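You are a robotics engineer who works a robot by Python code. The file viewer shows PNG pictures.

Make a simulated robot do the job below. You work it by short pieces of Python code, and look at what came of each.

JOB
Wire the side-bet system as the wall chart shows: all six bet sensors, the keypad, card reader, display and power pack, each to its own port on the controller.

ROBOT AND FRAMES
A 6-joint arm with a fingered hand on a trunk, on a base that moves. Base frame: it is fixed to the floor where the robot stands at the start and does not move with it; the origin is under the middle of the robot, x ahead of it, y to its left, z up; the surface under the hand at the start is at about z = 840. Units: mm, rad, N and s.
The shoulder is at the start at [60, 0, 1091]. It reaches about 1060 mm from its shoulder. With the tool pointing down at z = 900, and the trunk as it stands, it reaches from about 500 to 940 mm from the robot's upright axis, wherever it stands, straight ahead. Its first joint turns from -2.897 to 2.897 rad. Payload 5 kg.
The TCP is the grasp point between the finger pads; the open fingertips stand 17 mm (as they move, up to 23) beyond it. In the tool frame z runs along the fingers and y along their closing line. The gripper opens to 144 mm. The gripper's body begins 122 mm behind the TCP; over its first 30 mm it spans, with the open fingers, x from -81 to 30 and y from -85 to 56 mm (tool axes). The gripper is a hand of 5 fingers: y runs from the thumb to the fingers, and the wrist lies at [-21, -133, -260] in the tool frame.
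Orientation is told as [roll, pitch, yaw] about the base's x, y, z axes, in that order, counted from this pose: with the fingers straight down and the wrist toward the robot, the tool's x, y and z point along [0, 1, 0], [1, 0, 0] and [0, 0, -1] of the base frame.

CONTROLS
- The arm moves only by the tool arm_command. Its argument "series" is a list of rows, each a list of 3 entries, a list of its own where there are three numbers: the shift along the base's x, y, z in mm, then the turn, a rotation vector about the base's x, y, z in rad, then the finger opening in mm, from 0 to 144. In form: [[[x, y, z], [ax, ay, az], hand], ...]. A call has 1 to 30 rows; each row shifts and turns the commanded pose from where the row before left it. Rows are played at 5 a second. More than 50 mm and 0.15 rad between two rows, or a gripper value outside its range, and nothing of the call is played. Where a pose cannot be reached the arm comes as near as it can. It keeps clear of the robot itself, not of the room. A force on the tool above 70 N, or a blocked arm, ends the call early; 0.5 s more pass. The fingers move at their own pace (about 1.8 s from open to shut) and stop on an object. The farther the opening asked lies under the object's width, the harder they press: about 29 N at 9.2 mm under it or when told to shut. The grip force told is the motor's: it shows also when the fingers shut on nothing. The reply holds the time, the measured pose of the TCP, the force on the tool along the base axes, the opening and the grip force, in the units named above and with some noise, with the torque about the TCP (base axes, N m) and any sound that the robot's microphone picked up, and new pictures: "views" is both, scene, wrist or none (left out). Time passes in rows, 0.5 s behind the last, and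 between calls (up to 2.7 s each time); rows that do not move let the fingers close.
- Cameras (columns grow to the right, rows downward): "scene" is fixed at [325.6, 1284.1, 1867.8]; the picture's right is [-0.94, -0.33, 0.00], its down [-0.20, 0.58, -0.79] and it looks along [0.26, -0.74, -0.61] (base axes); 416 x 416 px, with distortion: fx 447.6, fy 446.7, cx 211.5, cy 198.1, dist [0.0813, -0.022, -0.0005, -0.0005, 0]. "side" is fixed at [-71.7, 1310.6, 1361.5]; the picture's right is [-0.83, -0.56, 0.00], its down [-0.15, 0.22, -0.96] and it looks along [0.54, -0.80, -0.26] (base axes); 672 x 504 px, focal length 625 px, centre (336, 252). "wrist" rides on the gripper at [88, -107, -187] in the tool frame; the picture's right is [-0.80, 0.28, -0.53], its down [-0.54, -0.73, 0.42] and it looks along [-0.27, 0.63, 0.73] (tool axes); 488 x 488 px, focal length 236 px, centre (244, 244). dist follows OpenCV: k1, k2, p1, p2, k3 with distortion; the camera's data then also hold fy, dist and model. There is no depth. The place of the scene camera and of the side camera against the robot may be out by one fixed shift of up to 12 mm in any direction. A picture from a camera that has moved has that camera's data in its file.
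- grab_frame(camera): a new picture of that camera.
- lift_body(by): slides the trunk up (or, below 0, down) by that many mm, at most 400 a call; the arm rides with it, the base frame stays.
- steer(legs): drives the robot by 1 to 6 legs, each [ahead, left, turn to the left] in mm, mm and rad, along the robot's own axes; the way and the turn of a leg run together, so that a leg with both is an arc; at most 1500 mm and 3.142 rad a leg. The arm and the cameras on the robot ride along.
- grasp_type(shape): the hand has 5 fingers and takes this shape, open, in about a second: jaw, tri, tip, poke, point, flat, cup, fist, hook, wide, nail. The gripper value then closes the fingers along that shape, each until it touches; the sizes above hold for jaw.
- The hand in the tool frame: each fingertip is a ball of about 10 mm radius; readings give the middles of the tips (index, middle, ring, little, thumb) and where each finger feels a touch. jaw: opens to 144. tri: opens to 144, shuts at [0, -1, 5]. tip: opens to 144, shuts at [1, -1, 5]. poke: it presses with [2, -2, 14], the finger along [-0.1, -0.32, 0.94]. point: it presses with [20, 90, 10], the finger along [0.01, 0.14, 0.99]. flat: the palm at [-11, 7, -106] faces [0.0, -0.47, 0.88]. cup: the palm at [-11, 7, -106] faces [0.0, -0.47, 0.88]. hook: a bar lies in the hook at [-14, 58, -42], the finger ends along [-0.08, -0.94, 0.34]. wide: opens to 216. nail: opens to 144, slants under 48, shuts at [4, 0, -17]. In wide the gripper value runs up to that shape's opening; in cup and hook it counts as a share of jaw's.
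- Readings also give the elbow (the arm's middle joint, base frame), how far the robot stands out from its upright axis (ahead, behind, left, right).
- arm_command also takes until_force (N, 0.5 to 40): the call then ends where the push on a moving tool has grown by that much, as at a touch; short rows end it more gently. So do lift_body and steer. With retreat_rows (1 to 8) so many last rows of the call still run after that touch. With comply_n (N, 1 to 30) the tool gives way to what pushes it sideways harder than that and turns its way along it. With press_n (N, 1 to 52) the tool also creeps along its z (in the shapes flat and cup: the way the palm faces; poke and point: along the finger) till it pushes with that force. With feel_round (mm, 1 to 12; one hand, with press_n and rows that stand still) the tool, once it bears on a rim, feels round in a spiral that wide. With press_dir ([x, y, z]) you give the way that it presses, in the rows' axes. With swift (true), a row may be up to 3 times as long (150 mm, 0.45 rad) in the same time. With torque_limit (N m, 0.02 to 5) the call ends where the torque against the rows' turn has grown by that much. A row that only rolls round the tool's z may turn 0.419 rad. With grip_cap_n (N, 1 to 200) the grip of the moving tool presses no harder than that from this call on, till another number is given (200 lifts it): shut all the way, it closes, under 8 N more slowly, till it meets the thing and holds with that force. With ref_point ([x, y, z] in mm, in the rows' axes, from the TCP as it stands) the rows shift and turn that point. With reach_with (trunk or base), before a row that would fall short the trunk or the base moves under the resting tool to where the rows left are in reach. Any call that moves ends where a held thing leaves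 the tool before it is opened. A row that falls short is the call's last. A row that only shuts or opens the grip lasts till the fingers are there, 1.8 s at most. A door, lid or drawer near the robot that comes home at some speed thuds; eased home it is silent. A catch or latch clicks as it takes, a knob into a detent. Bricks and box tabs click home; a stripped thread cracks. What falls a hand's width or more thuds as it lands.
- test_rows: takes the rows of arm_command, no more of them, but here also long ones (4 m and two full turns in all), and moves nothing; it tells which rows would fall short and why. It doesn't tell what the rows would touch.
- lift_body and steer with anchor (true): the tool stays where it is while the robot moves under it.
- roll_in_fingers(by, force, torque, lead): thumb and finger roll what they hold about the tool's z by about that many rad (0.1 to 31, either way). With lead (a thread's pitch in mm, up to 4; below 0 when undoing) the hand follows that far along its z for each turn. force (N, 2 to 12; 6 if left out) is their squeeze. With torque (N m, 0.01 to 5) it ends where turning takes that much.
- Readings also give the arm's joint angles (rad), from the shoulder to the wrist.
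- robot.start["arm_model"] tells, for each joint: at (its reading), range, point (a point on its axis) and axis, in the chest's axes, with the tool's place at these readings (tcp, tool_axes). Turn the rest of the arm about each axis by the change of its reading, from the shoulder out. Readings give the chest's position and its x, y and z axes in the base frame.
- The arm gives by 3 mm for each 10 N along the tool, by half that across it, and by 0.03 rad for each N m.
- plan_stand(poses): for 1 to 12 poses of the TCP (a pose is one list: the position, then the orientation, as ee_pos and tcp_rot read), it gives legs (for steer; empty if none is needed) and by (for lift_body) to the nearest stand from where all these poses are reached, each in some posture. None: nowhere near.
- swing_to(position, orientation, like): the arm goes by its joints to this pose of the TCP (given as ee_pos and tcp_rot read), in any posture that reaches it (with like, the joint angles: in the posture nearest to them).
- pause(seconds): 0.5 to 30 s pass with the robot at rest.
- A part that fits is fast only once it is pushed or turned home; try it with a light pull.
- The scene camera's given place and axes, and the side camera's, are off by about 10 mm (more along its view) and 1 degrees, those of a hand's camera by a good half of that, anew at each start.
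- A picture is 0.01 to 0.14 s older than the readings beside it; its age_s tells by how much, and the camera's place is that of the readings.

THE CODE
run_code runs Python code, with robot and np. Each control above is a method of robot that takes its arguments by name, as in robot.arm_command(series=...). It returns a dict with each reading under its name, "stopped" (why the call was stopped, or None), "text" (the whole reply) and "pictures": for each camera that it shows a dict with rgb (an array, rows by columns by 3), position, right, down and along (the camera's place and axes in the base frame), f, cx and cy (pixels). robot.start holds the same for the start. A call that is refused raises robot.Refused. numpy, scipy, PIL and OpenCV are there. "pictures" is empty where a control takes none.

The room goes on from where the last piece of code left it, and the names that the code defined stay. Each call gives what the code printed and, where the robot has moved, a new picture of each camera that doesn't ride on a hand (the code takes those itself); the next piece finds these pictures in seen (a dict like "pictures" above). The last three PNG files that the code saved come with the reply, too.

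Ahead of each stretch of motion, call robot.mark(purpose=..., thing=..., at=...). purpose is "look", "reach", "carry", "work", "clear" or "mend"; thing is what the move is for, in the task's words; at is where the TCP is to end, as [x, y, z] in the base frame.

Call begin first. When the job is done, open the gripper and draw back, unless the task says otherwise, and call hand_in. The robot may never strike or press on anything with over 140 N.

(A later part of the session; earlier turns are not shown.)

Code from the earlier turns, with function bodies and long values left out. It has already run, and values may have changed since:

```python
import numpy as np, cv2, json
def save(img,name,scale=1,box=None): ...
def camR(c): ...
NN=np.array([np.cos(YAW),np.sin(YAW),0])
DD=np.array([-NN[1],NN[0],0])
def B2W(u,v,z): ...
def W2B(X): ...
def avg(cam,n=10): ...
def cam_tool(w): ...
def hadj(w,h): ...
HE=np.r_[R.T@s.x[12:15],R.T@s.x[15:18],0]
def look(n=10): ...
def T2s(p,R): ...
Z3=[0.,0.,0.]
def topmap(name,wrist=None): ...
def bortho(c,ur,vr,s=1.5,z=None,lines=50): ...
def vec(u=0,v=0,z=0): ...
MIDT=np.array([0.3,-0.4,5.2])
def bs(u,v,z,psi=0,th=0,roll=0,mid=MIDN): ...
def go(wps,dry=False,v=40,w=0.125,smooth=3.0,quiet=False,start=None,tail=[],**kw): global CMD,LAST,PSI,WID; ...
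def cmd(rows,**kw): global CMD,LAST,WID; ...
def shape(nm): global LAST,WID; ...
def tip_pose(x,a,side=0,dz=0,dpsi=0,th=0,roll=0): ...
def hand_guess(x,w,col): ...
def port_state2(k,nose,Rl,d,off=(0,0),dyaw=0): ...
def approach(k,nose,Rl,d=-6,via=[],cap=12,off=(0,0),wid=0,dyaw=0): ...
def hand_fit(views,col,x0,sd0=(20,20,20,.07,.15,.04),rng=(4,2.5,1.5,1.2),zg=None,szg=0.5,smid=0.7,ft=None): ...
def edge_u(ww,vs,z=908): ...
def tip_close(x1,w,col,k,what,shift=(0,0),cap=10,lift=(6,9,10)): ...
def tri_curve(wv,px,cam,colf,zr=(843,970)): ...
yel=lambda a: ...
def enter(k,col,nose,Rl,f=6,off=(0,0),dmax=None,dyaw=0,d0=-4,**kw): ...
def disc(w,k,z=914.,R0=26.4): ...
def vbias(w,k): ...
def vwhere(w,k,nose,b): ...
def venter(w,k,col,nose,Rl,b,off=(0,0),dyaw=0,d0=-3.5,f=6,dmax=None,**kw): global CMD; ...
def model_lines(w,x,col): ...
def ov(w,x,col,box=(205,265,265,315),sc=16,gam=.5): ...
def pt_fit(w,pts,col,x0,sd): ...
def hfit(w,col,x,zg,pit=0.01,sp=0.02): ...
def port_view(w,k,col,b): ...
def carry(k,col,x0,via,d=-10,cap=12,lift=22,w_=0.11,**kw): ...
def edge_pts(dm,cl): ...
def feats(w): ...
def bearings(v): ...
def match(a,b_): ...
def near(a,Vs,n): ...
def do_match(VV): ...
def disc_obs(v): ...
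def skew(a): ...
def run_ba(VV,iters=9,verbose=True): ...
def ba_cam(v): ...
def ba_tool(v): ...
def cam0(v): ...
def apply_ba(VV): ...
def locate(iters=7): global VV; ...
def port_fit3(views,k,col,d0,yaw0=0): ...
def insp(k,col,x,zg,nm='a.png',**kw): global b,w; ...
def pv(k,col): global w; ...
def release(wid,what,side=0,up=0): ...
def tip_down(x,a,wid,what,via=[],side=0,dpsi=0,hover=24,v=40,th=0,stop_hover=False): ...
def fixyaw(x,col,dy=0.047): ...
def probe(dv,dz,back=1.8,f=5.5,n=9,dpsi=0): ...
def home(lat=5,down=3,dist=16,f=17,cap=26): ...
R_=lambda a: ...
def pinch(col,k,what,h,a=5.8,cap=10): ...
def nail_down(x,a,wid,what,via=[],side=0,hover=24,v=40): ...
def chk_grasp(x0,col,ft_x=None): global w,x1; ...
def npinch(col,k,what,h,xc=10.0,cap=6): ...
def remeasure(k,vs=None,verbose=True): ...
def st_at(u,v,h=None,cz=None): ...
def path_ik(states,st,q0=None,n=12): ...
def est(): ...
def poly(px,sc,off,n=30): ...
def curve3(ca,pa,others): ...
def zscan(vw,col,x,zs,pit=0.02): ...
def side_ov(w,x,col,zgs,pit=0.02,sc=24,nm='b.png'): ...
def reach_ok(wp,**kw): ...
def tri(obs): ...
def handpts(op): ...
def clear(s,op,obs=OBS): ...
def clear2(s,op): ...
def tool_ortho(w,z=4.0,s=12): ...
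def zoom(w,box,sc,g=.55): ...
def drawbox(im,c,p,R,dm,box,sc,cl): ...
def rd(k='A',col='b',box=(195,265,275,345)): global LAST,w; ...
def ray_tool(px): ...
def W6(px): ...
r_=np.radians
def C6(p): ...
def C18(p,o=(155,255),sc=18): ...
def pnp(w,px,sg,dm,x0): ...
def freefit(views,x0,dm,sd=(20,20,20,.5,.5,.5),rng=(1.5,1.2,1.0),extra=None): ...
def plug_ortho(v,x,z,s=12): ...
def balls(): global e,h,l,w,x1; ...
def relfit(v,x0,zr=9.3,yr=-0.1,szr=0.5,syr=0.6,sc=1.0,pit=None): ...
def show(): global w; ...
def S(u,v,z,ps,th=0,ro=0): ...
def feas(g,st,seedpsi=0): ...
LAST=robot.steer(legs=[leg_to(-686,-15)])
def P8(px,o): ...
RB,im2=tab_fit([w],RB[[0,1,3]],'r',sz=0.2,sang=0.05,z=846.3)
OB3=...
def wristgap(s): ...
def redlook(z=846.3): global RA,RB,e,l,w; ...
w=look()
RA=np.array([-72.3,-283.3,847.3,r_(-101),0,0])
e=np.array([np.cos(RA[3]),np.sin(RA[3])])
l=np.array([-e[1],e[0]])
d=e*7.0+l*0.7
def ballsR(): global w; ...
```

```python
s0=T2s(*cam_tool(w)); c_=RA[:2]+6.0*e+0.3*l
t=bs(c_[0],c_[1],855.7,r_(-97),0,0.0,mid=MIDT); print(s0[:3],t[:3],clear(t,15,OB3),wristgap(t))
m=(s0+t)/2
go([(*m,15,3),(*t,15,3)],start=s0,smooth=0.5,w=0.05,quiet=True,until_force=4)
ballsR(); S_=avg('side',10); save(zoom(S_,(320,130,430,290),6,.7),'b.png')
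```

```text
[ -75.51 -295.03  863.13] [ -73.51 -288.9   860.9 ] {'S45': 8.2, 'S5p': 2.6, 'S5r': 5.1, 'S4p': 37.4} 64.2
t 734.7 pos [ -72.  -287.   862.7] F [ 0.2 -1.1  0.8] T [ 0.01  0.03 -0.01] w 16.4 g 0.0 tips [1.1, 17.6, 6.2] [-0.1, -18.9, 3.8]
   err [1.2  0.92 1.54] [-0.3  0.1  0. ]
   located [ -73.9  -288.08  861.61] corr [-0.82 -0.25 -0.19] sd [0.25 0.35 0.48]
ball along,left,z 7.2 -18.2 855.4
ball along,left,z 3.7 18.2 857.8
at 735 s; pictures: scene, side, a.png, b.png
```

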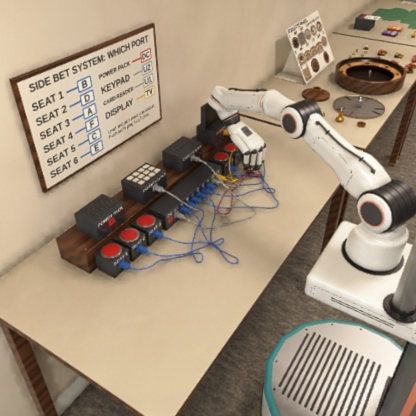

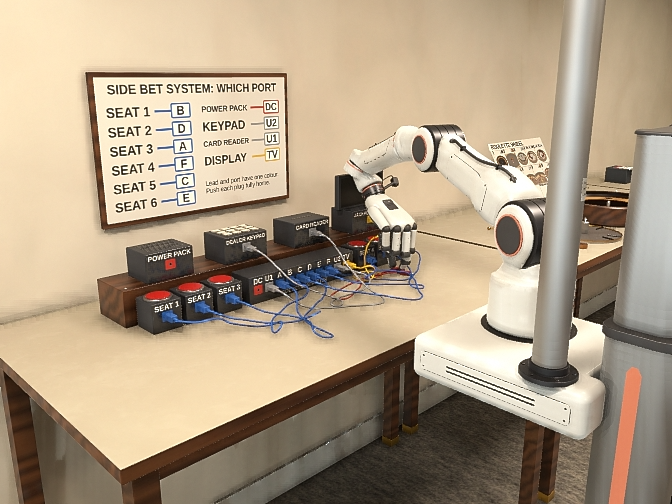

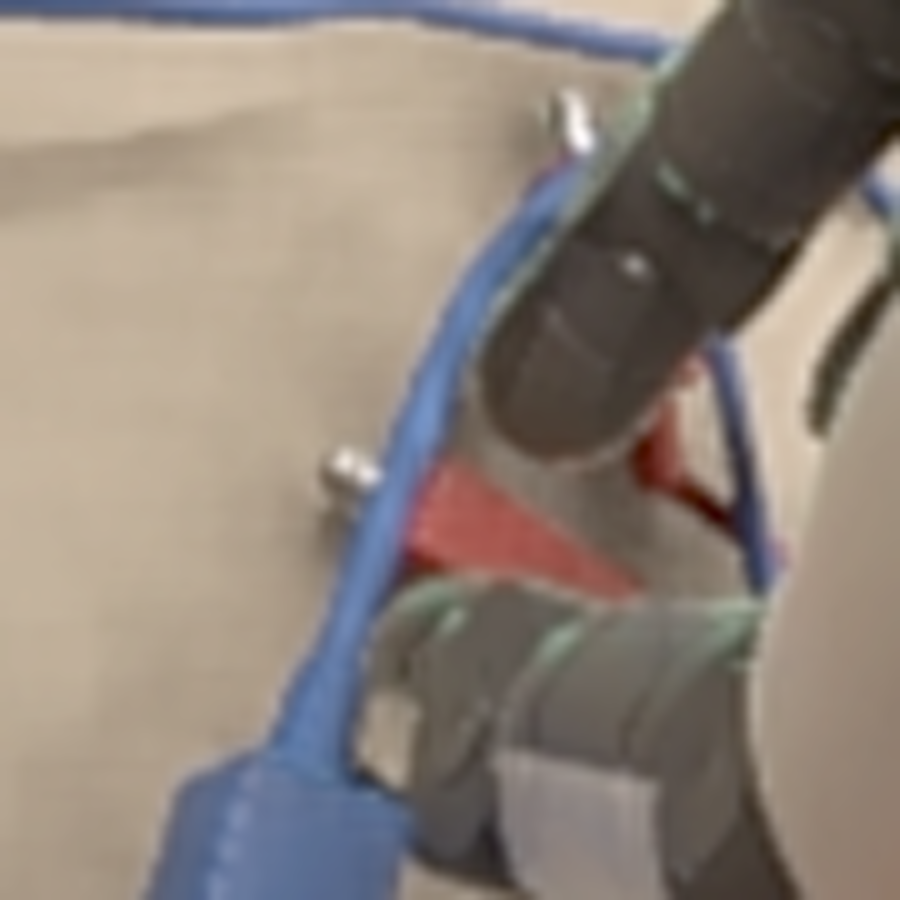

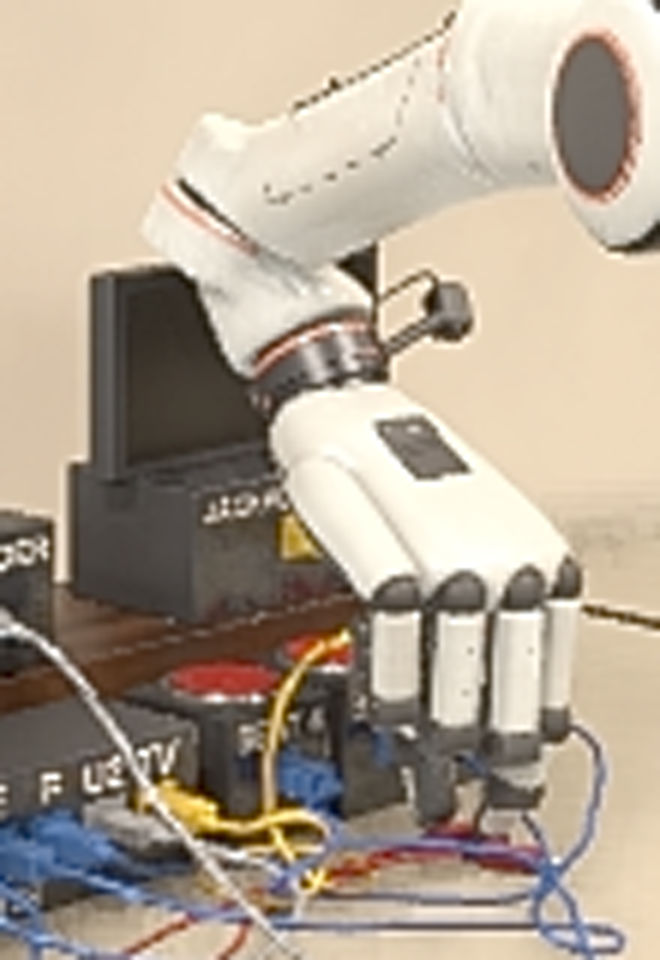

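```python
import inspect
ballsR()
save(zoom(w,(0,0,488,488),2,.65),'b.png')
sd=avg('side',10)
print(type(sd), sd.keys() if isinstance(sd,dict) else None)
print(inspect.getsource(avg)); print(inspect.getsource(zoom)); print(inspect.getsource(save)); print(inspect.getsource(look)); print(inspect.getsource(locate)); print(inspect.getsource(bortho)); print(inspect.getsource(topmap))
save(zoom(sd,(0,0,672,504),2,.8),'c.png')
```

```text
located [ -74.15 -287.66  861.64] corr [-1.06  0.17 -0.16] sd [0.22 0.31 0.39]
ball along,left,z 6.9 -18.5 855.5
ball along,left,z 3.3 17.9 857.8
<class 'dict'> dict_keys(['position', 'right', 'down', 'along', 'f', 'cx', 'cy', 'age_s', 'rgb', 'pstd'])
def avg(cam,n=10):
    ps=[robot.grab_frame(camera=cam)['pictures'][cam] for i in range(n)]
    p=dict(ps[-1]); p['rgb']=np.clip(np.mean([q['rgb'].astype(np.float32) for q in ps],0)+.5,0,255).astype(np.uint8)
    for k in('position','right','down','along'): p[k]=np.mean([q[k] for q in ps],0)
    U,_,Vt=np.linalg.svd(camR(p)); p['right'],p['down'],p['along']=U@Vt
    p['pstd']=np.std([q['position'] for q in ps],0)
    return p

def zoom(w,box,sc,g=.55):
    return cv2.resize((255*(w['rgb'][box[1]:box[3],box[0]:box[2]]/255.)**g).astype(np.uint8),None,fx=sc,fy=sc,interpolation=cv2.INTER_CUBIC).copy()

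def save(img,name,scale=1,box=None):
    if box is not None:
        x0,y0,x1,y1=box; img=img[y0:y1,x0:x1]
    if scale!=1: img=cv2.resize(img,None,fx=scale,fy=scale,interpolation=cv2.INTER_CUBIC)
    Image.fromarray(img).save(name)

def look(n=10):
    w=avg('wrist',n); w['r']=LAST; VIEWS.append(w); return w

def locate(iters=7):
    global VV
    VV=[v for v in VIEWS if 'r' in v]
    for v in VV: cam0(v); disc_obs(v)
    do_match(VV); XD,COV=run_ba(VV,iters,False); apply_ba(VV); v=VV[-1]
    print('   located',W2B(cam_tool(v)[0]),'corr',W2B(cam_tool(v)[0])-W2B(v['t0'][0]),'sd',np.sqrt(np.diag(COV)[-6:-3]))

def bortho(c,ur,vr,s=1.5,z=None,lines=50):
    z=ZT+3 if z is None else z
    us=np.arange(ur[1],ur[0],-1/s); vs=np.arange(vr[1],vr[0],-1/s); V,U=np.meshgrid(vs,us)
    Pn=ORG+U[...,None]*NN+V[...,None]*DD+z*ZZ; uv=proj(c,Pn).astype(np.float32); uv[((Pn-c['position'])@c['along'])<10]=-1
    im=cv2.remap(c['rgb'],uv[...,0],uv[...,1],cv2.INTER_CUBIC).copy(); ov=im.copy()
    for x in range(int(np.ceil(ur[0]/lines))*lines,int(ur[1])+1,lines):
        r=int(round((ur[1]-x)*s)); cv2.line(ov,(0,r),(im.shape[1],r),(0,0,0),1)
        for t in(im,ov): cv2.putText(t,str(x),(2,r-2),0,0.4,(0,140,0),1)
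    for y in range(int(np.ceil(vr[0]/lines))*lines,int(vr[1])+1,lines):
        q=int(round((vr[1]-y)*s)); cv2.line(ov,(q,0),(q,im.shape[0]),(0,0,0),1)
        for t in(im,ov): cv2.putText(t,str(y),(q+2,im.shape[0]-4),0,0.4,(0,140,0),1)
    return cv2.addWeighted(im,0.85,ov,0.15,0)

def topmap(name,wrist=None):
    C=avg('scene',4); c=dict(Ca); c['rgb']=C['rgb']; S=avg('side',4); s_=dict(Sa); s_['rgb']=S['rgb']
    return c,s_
at 735 s; pictures: a.png, b.png, c.png
```

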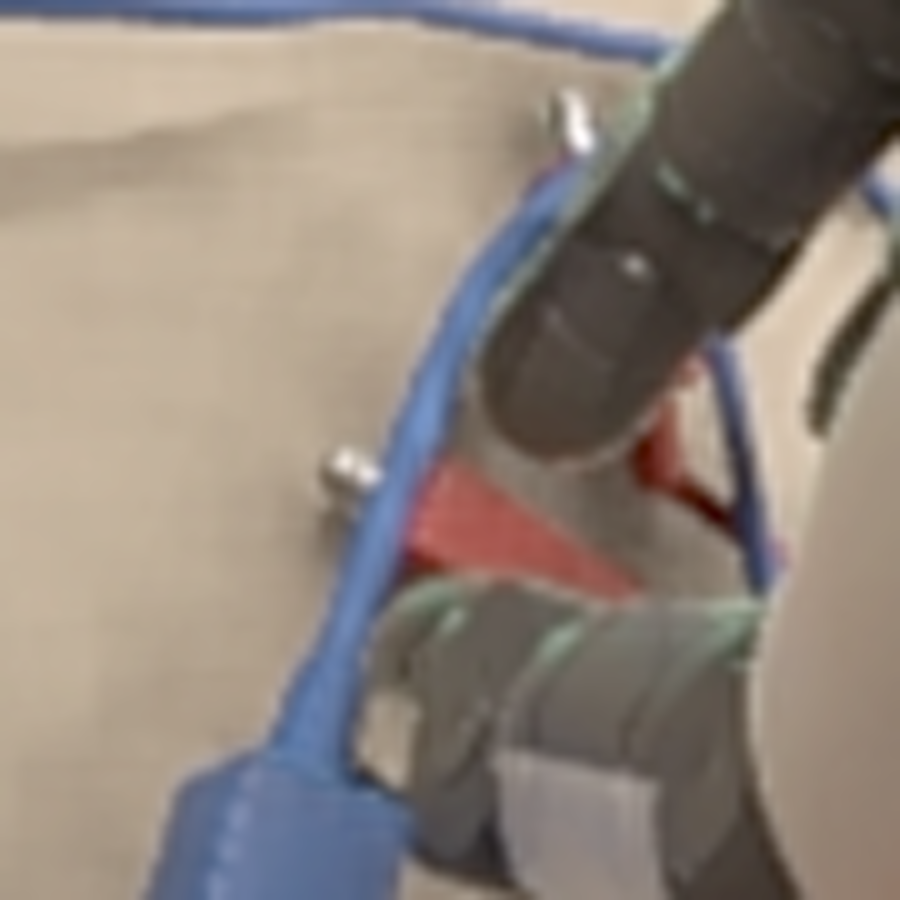

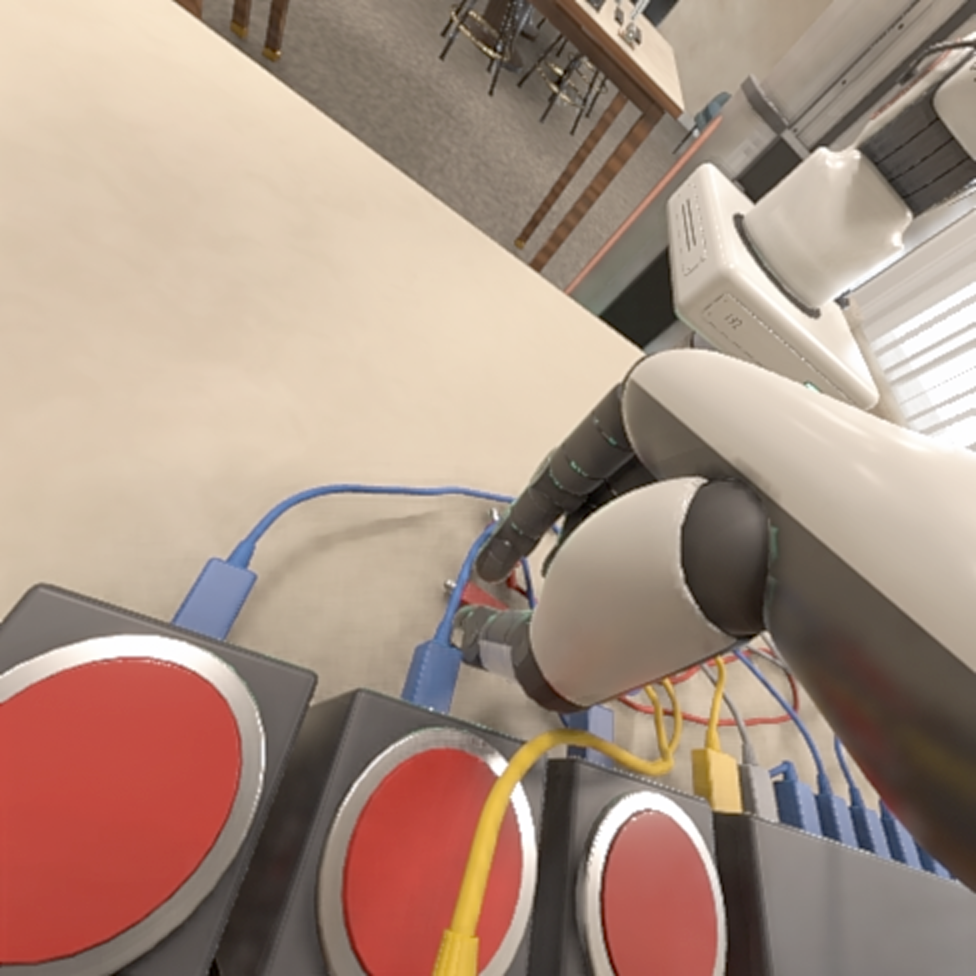

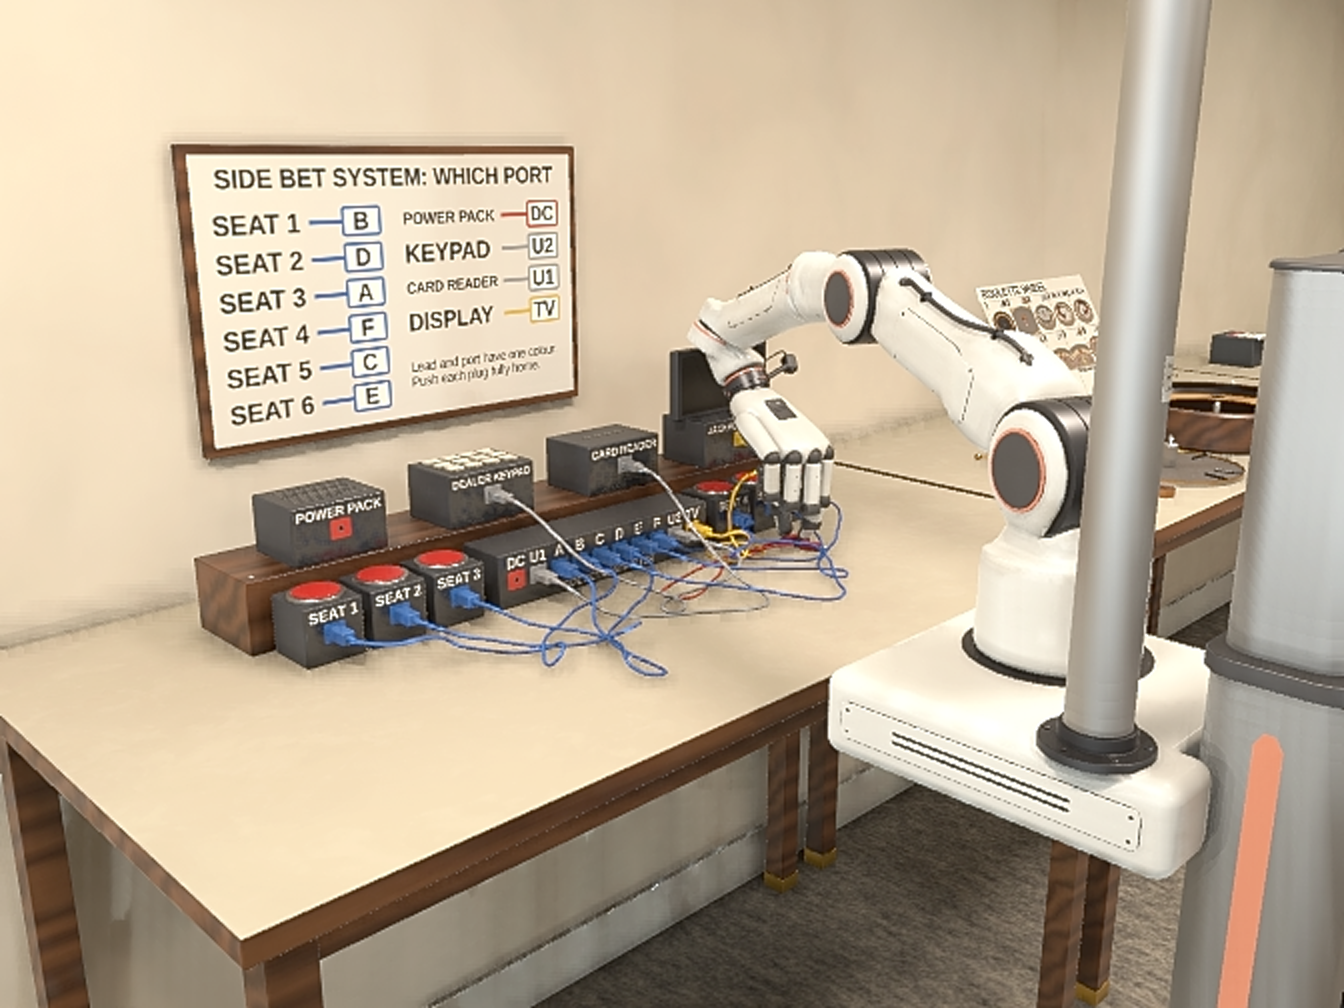

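```python
c,s_=topmap('')
save(bortho(c,(-330,60),(-480,260),s=1.6),'a.png')
save(zoom(sd,(290,230,450,340),8,.8),'b.png')
save(bortho(w,(-300,20),(-450,100),s=2.0),'c.png')
print(LAST['fingertips'],LAST['gripper_width'], est())
```

```text
[[1.1, 17.6, 6.2], [-11.4, -5.5, -67.6], [-35.3, -9.9, -78.9], [-52.3, -10.8, -88.5], [-0.1, -18.9, 3.8]] 16.4 [ -73.09 -288.58  861.44   -1.69    0.      0.  ]
at 735 s; pictures: a.png, b.png, c.png
```

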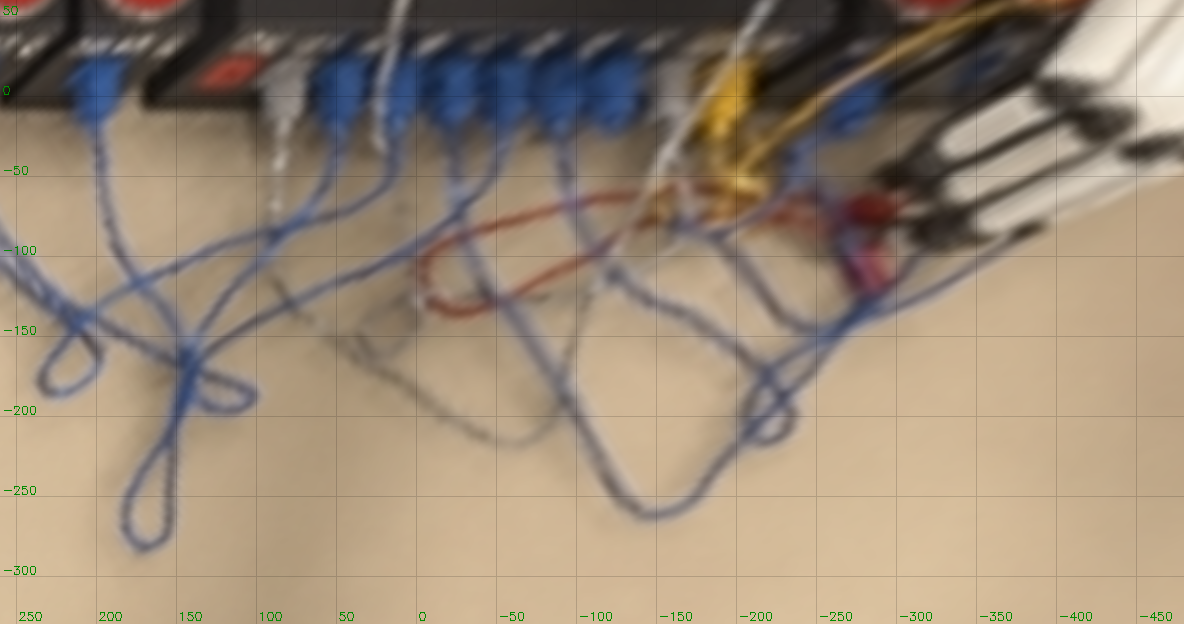

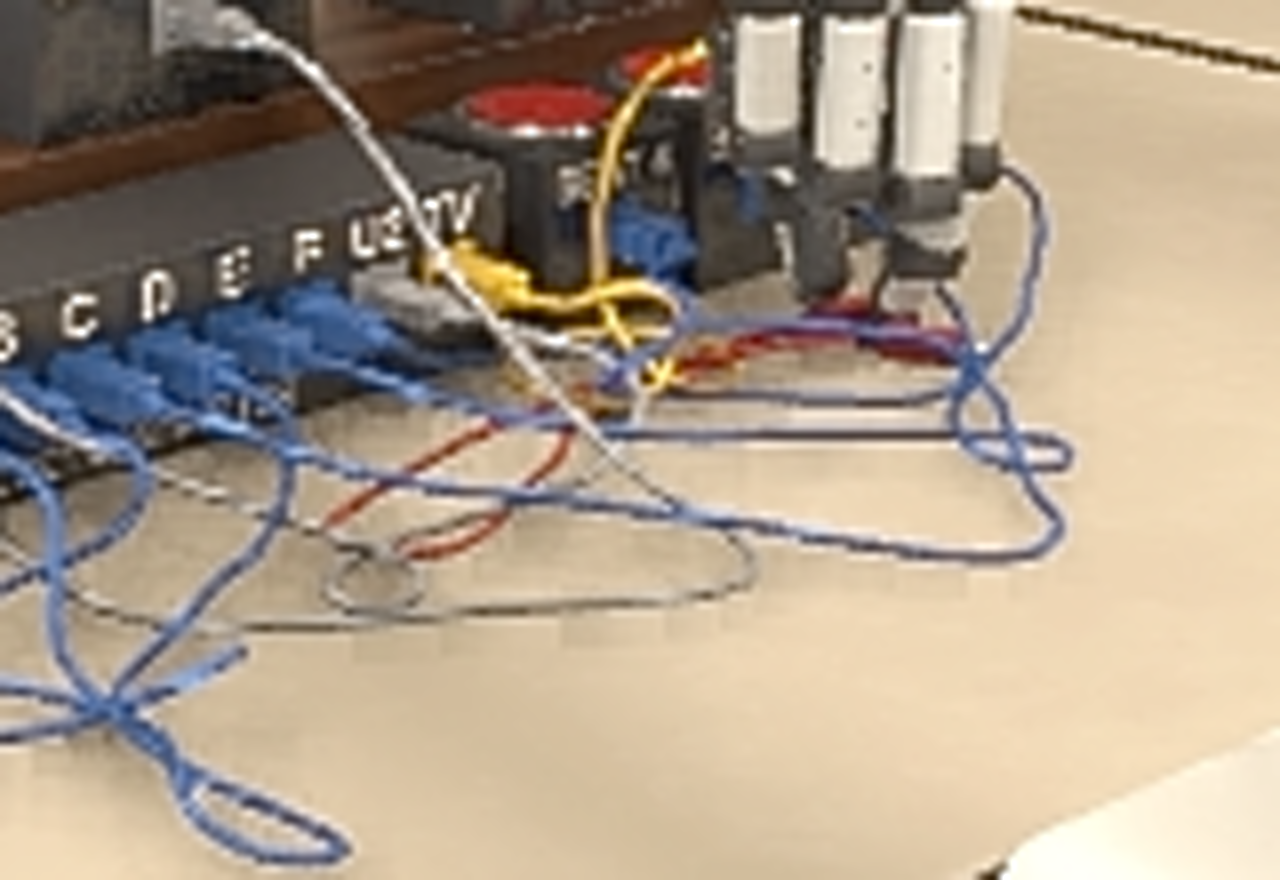

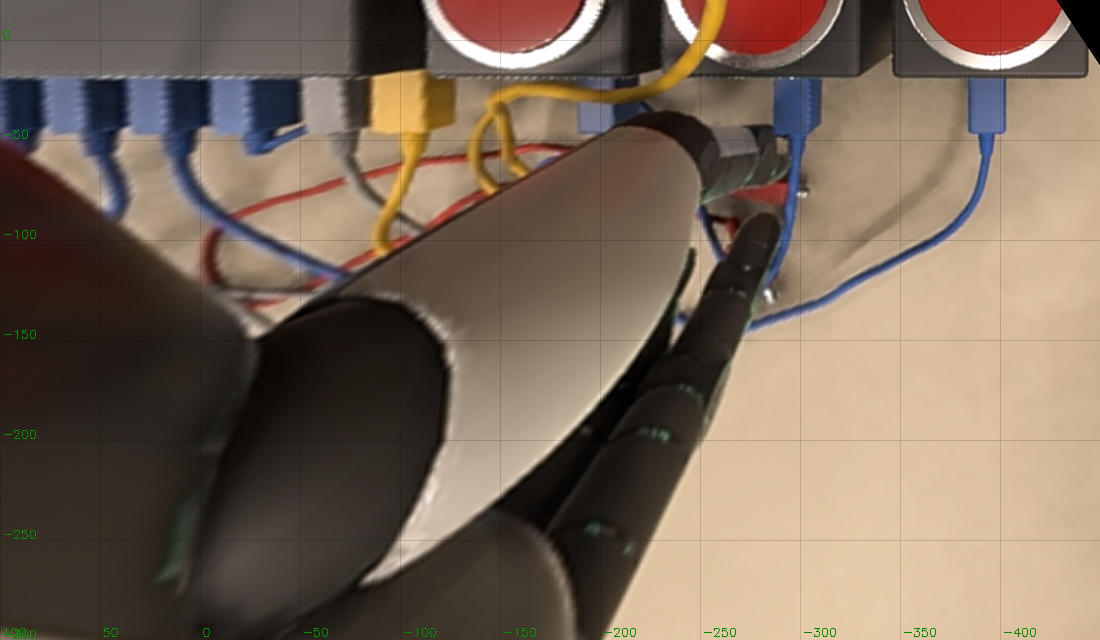

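```python
c_=hadj(w,HE)
def onz(c_,px,z):
    d=camR(c_).T@np.array([(px[0]-c_['cx'])/c_['f'],(px[1]-c_['cy'])/c_['f'],1.]); t=(z-c_['position'][2])/d[2]; return W2B(c_['position']+t*d)
for nm,(x,y),z in [('Rb nose tip',(568,100),846),('Rb relief tip',(672,485),846),('Rb rear',(660,420),848),('Ra nose tip',(335,468),846),('loop1',(722,345),856),('loop2',(750,500),856),('loop3',(762,590),856),('loop1',(722,345),862),('loop2',(750,500),862),('loop3',(762,590),862)]:
    p=onz(c_,(190+(x+.5)/10-.5,245+(y+.5)/10-.5),z); print(nm,p.round(1),'along,left',round((p[:2]-RA[:2])@e,1),round((p[:2]-RA[:2])@l,1))
print(RA,RB)
cc=dict(c_); cc['rgb']=(255*(w['rgb']/255.)**.6).astype(np.uint8)
save(bortho(cc,(-140,-30),(-330,-220),s=8,z=848,lines=10),'a.png')
```

```text
Rb nose tip [-130.4 -287.2  846. ] along,left 14.9 -56.3
Rb relief tip [ -90.5 -265.1  846. ] along,left -14.4 -21.3
Rb rear [ -96.  -269.1  848. ] along,left -9.4 -26.0
Ra nose tip [ -76.4 -303.9  846. ] along,left 21.0 -0.1
loop1 [-103.1 -267.6  856. ] along,left -9.5 -33.2
loop2 [ -87.2 -261.3  856. ] along,left -18.8 -18.8
loop3 [ -78.2 -258.3  856. ] along,left -23.4 -10.6
loop1 [ -99.2 -271.3  862. ] along,left -6.6 -28.7
loop2 [ -83.9 -265.2  862. ] along,left -15.6 -14.8
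loop3 [ -75.1 -262.2  862. ] along,left -20.1 -6.8
[ -72.3  -283.3   847.3    -1.76    0.      0.  ] [ -97.92 -289.06  846.32   -2.48    0.03    0.02]
at 735 s; pictures: a.png
```

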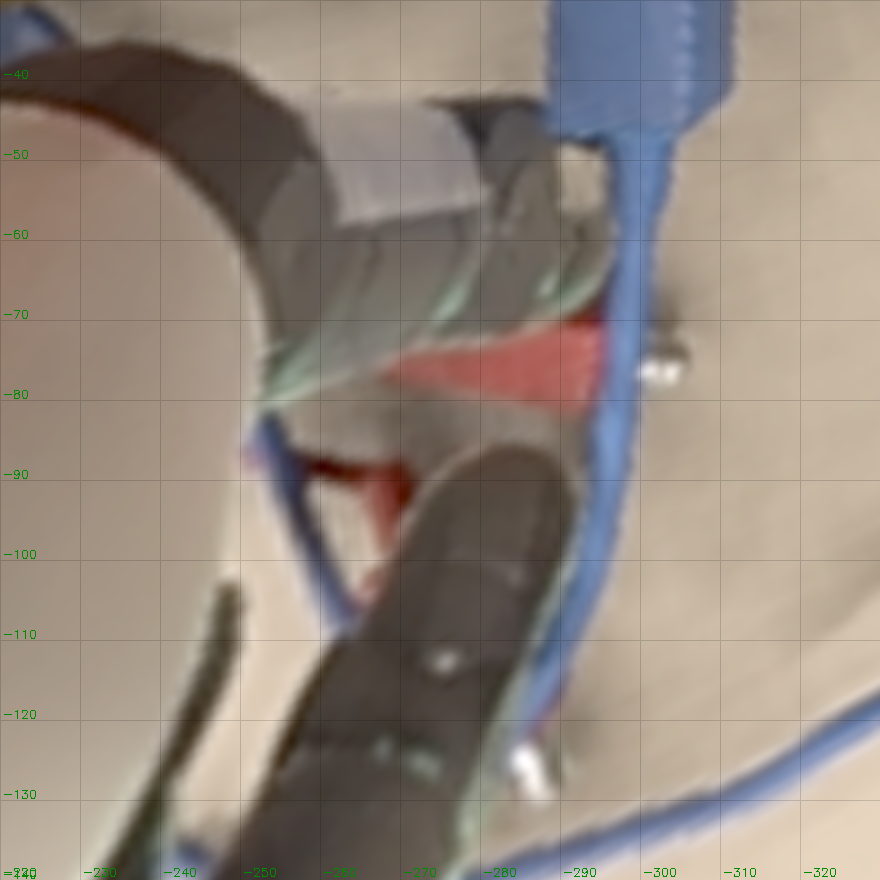

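```python
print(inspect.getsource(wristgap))
s0=T2s(*cam_tool(w)); print(s0[:3],np.degrees(s0[3:]))
t=s0.copy(); t[:2]+=-11.0*e+0.9*l; t[3]=r_(-98.5); t[4]=0; t[5]=0
print(wristgap(s0),wristgap(t), reach_ok((*t,15)))
robot.mark(purpose='reach',thing='red lead plug',at=[float(q) for q in B2W(*t[:3])])
go([(*t,15,10)],start=s0,smooth=1,until_force=4)
redlook()
```

```text
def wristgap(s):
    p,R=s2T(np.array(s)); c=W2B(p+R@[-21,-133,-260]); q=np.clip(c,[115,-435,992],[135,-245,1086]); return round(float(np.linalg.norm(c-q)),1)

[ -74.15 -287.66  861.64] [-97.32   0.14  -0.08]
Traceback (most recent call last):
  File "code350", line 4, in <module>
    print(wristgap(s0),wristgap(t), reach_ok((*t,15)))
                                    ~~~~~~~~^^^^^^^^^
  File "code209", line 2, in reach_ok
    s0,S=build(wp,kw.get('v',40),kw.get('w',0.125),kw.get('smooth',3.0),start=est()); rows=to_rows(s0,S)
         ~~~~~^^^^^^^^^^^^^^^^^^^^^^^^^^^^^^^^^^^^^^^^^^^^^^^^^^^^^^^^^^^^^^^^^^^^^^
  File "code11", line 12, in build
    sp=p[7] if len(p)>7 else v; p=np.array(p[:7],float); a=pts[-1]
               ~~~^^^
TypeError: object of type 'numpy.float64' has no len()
at 735 s; pictures: none, as the robot has not moved
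```

```python
print(wristgap(s0),wristgap(t), reach_ok([(*t,15)]))
robot.mark(purpose='reach',thing='red lead plug',at=[float(q) for q in B2W(*t[:3])])
go([(*t,15,10)],start=s0,smooth=1,until_force=4)
redlook()
```

```text
every row is in reach
64.7 62.6 True
rows 3 ikerr 0.0 margins [2.48 0.92 0.72 1.79 0.45 1.  ] min|j6| 2.41 maxstep 0.01 end [ 0.38  1.14  0.    0.75 -1.06  2.41  2.  ]
t 735.8 pos [ -69.5 -277.8  860.7] F [ 0.5 -0.1  0.3] T [-0.01 -0.01 -0.01] w 16.0 g 0.1 tips [0.8, 17.1, 5.9] [-0.1, -18.9, 3.8]
   err [ 2.47 -0.94 -0.34] [ 0.4  0.3 -0. ]
   located [ -69.98 -277.18  861.08] corr [-1.59 -0.11 -0.4 ] sd [0.18 0.26 0.38]
r table [ -71.84 -283.2   846.33] psi -101.1 p/r [1.6 2.9] sd [0.18 0.29 0.2 ] c 0.21 71
ball along,left,z -4.5 -16.4 855.2
ball along,left,z -7.4 19.5 857.2
at 736 s; pictures: scene, side, a.png, b.png
```

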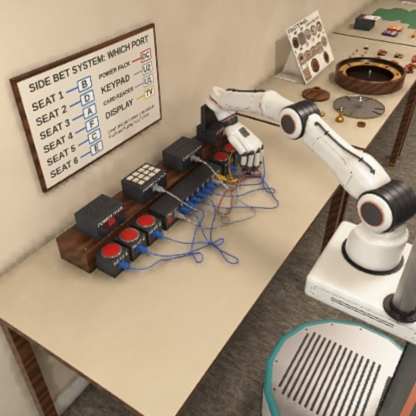

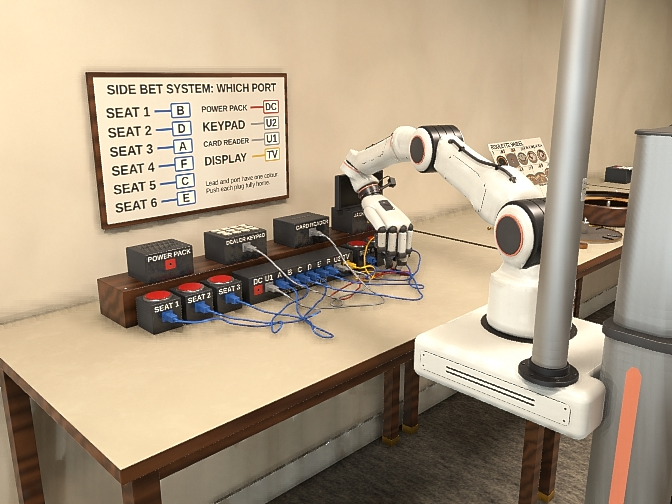

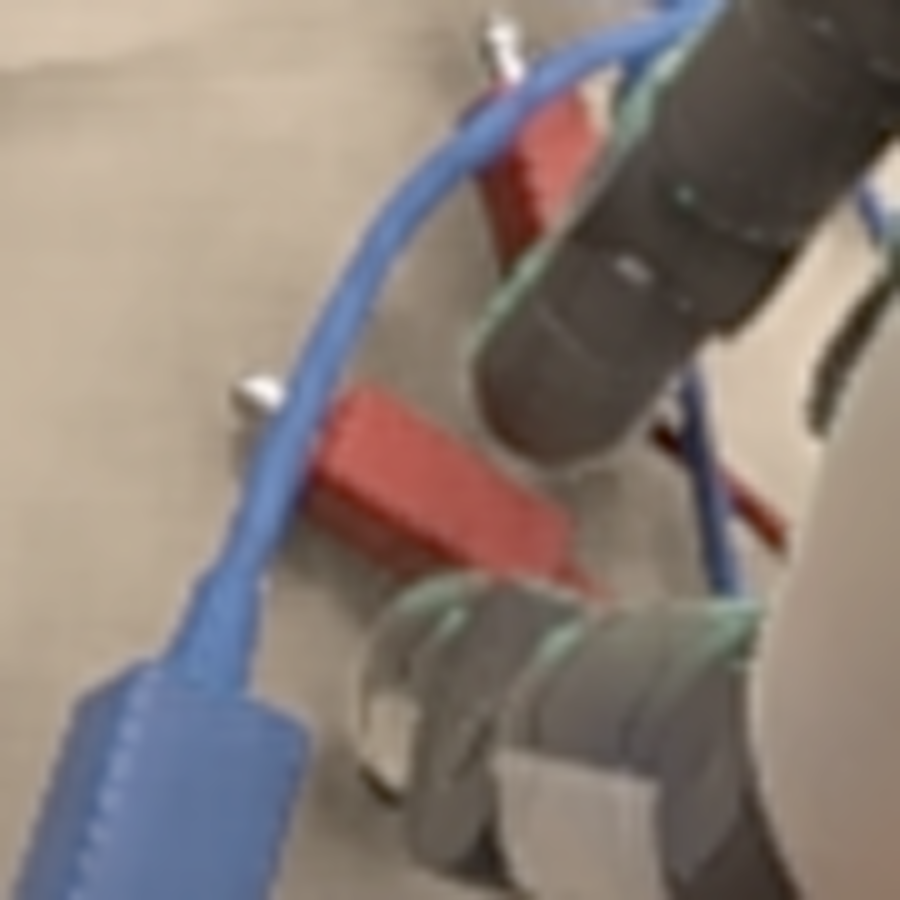

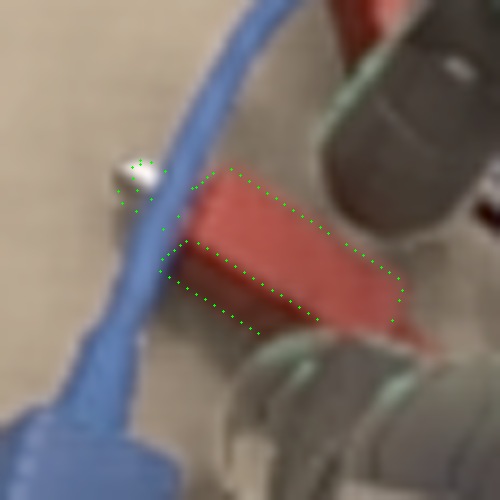

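```python
dB=-0.7*e-1.0*l; dW=dB[0]*NN+dB[1]*DD
cmd([[[float(dW[0]),float(dW[1]),-1.5],Z3,15.],[Z3,Z3,15.],[Z3,Z3,15.],[Z3,Z3,15.]],press_n=4,grip_cap_n=11)
ballsR()
```

```text
t 736.9 pos [ -70.2 -276.   858.3] F [ 0.3 -0.3  1.3] T [0.02 0.05 0.04] w 16.5 g 0.1 tips [0.7, 16.8, 5.2] [-0.1, -18.9, 3.8]
   > mean force: [0.17, -0.07, 0.36]
   > touch: [[4.4, 19.8, 17.5], -, -, -, -]
   > the wrist leant on something, up to 14 N
   located [ -70.16 -277.23  857.7 ] corr [-0.69 -0.11 -0.26] sd [0.17 0.24 0.3 ]
ball along,left,z -4.6 -16.2 852.4
ball along,left,z -7.2 19.4 854.0
at 737 s; pictures: scene, side, a.png
```

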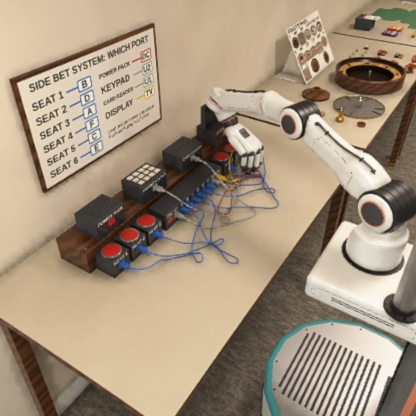

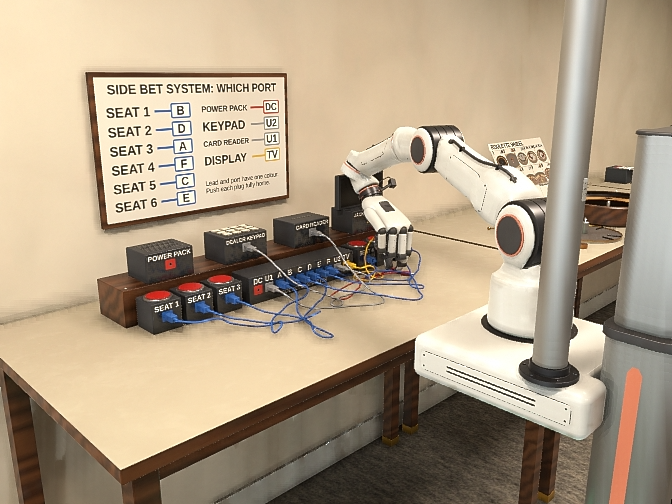

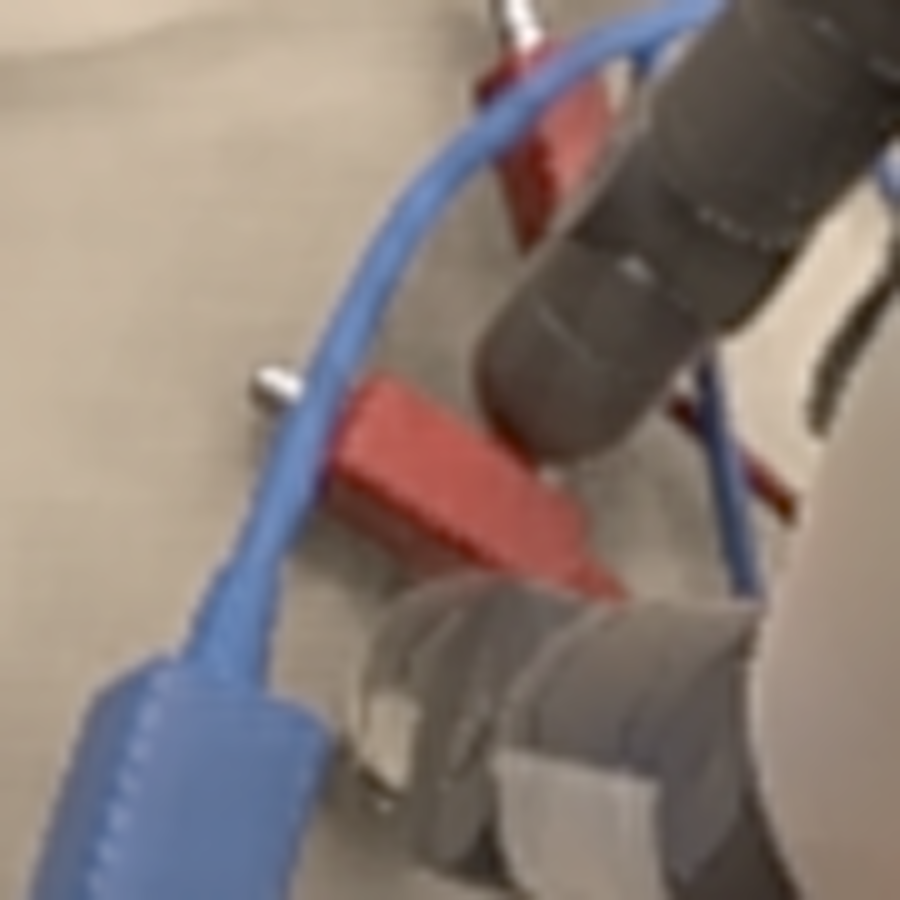

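```python
s0=T2s(*cam_tool(w)); print(s0[:3],np.degrees(s0[3:]),wristgap(s0))
t=s0.copy(); t[:2]+=-0.5*e-1.6*l; t[3]=r_(-97); t[4]=0; t[5]=r_(1.0); t[2]+=0.3
print(wristgap(t))
robot.mark(purpose='mend',thing='red lead plug',at=[float(q) for q in B2W(*t[:3])])
go([(*t,15,10)],start=s0,smooth=1)
ballsR(); s0=T2s(*cam_tool(w)); print(s0[:3],np.degrees(s0[3:]),wristgap(s0))
sd2=avg('side',10)
save(np.hstack([zoom(sd,(320,115,420,250),5,.8),zoom(sd2,(320,115,420,250),5,.8)]),'b.png')
```

```text
[ -70.16 -277.23  857.7 ] [-98.18   0.29   0.21] 60.5
66.2
rows 2 ikerr 0.0 margins [2.49 0.93 0.74 1.83 0.5  0.96] min|j6| 2.33 maxstep 0.03 end [ 0.37  1.11  0.    0.8  -1.01  2.33  2.04]
t 737.6 pos [ -72.2 -275.7  856.1] F [ 0.1 -1.8  7.7] T [-0.05  0.08  0.04] w 16.3 g 0.0 tips [1.1, 15.0, 5.1] [-0.1, -18.9, 3.8]
   > touch: [[4.5, 16.6, 17.4], -, -, -, -]
   > the wrist leant on something, up to 13 N
   err [-0.23 -0.26 -1.01] [-0.1  0.   0. ]
   located [ -72.42 -276.38  857.69] corr [-0.38  0.2   0.18] sd [0.18 0.25 0.29]
ball along,left,z -4.4 -16.7 852.4
ball along,left,z -8.0 17.0 854.2
[ -72.42 -276.38  857.69] [-97.14   0.06   0.89] 66.1
at 738 s; pictures: scene, side, a.png, b.png
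```

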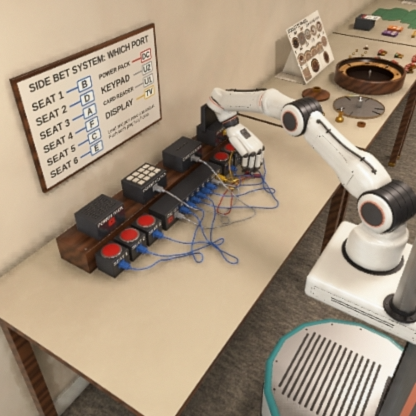

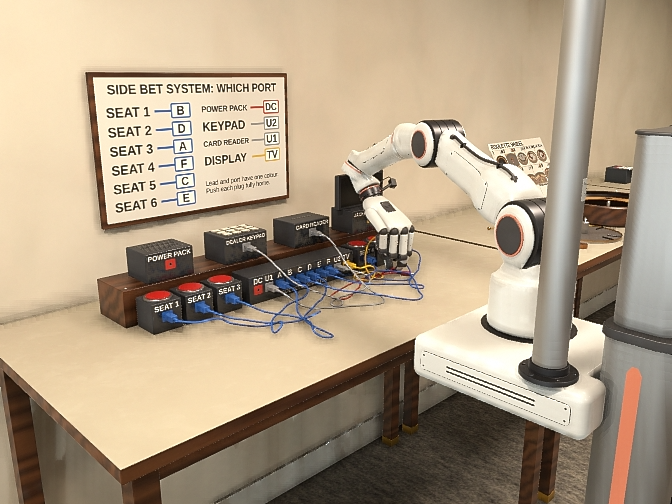

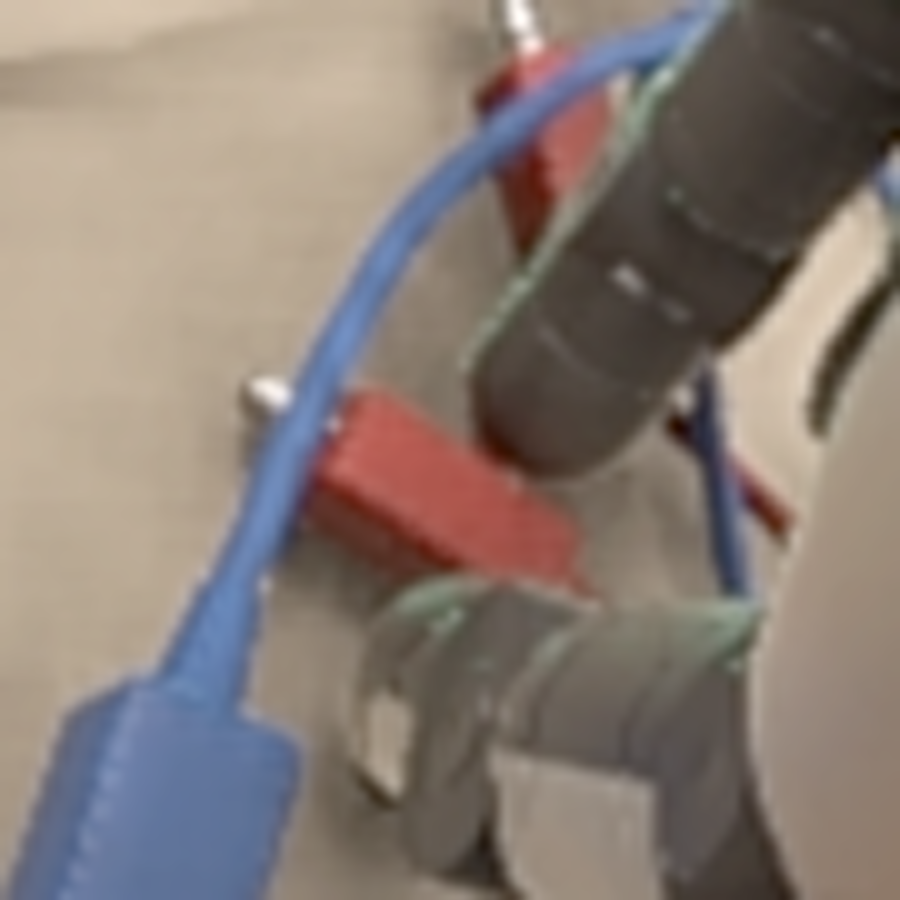

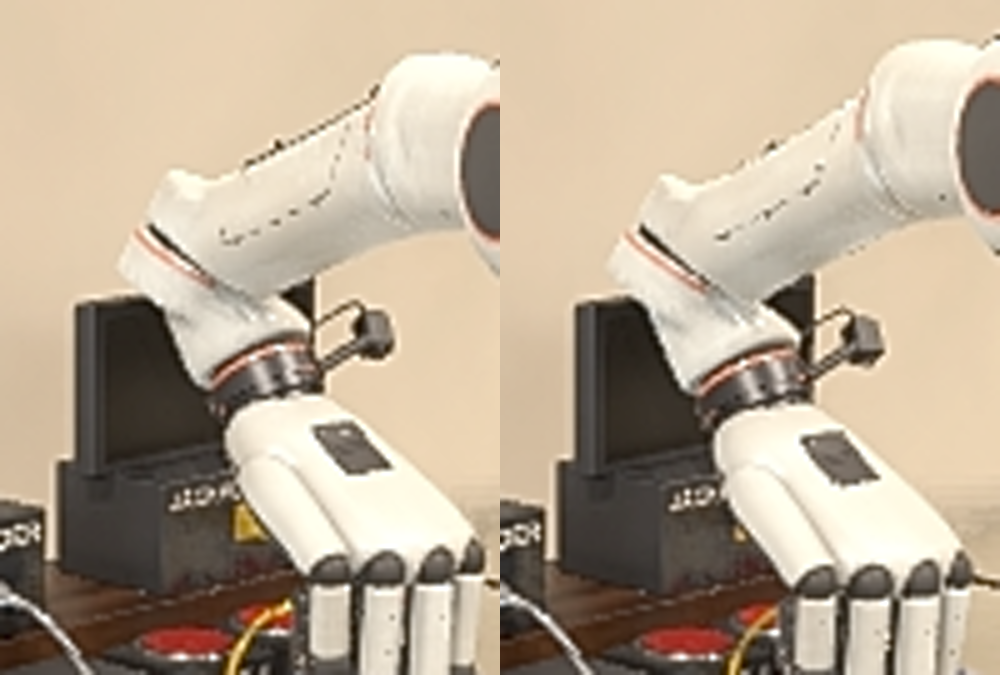

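```python
robot.mark(purpose='reach',thing='red lead plug',at=[float(q) for q in B2W(*t[:3])])
cmd([[Z3,Z3,0.]],press_n=5,grip_cap_n=11)
redlook()
print(LAST['text'])
```

```text
t 738.8 pos [ -72.4 -274.2  858.2] F [-1.3  1.4  2.9] T [0.   0.09 0.01] w 8.5 g 11.3 tips [2.5, 11.6, 5.2] [0.4, -14.4, 3.8]
   > touch: [[3.0, 7.1, 9.0], -, -, -, [-0.4, -7.7, 6.6]]
   located [ -72.92 -275.84  857.93] corr [0.04 1.57 0.08] sd [0.17 0.24 0.28]
r table [ -72.97 -282.37  846.31] psi -98.4 p/r [0.7 1.5] sd [0.45 0.32 0.2 ] c 0.21 44
ball along,left,z -3.7 -12.4 852.6
ball along,left,z -6.4 13.5 854.3
time: 738.8
ee_pos: [710.3, -155.1, 858.2]
tcp_rot: [-0.002, 0.016, 2.804]
wrist_force: [-1.0, 1.6, 2.9]
torque: [0.02, 0.09, 0.01]
gripper_width: 8.5
grip_force: 11.3
shape: tip
fingertips: [[2.5, 11.6, 5.2], [-11.6, -5.2, -75.3], [-35.8, -9.8, -85.1], [-51.2, -9.7, -93.7], [0.4, -14.4, 3.8]]
touch: [[3.0, 7.1, 9.0], -, -, -, [-0.4, -7.7, 6.6]]
joint angles: [0.374, 1.103, 0.0, 0.815, -1.004, 2.325, 2.047]
elbow: [502.4, 43.0, 1221.7]
joints allow a turn about the tool's z of: [1.047, -2.618]
trunk travel left (down, up): [-508.0, 82.0]
robot x, y, heading: [165.7, 235.1, -0.208]
stands out: [805.0, 319.0, 319.0, 393.0]
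chest position: [167.4, 234.2, 1099.5]
chest axes: [[0.9787, -0.2055, -0.0014], [0.2055, 0.9787, 0.0004], [0.0013, -0.0006, 1.0]]
at 739 s; pictures: scene, side, a.png, b.png
```

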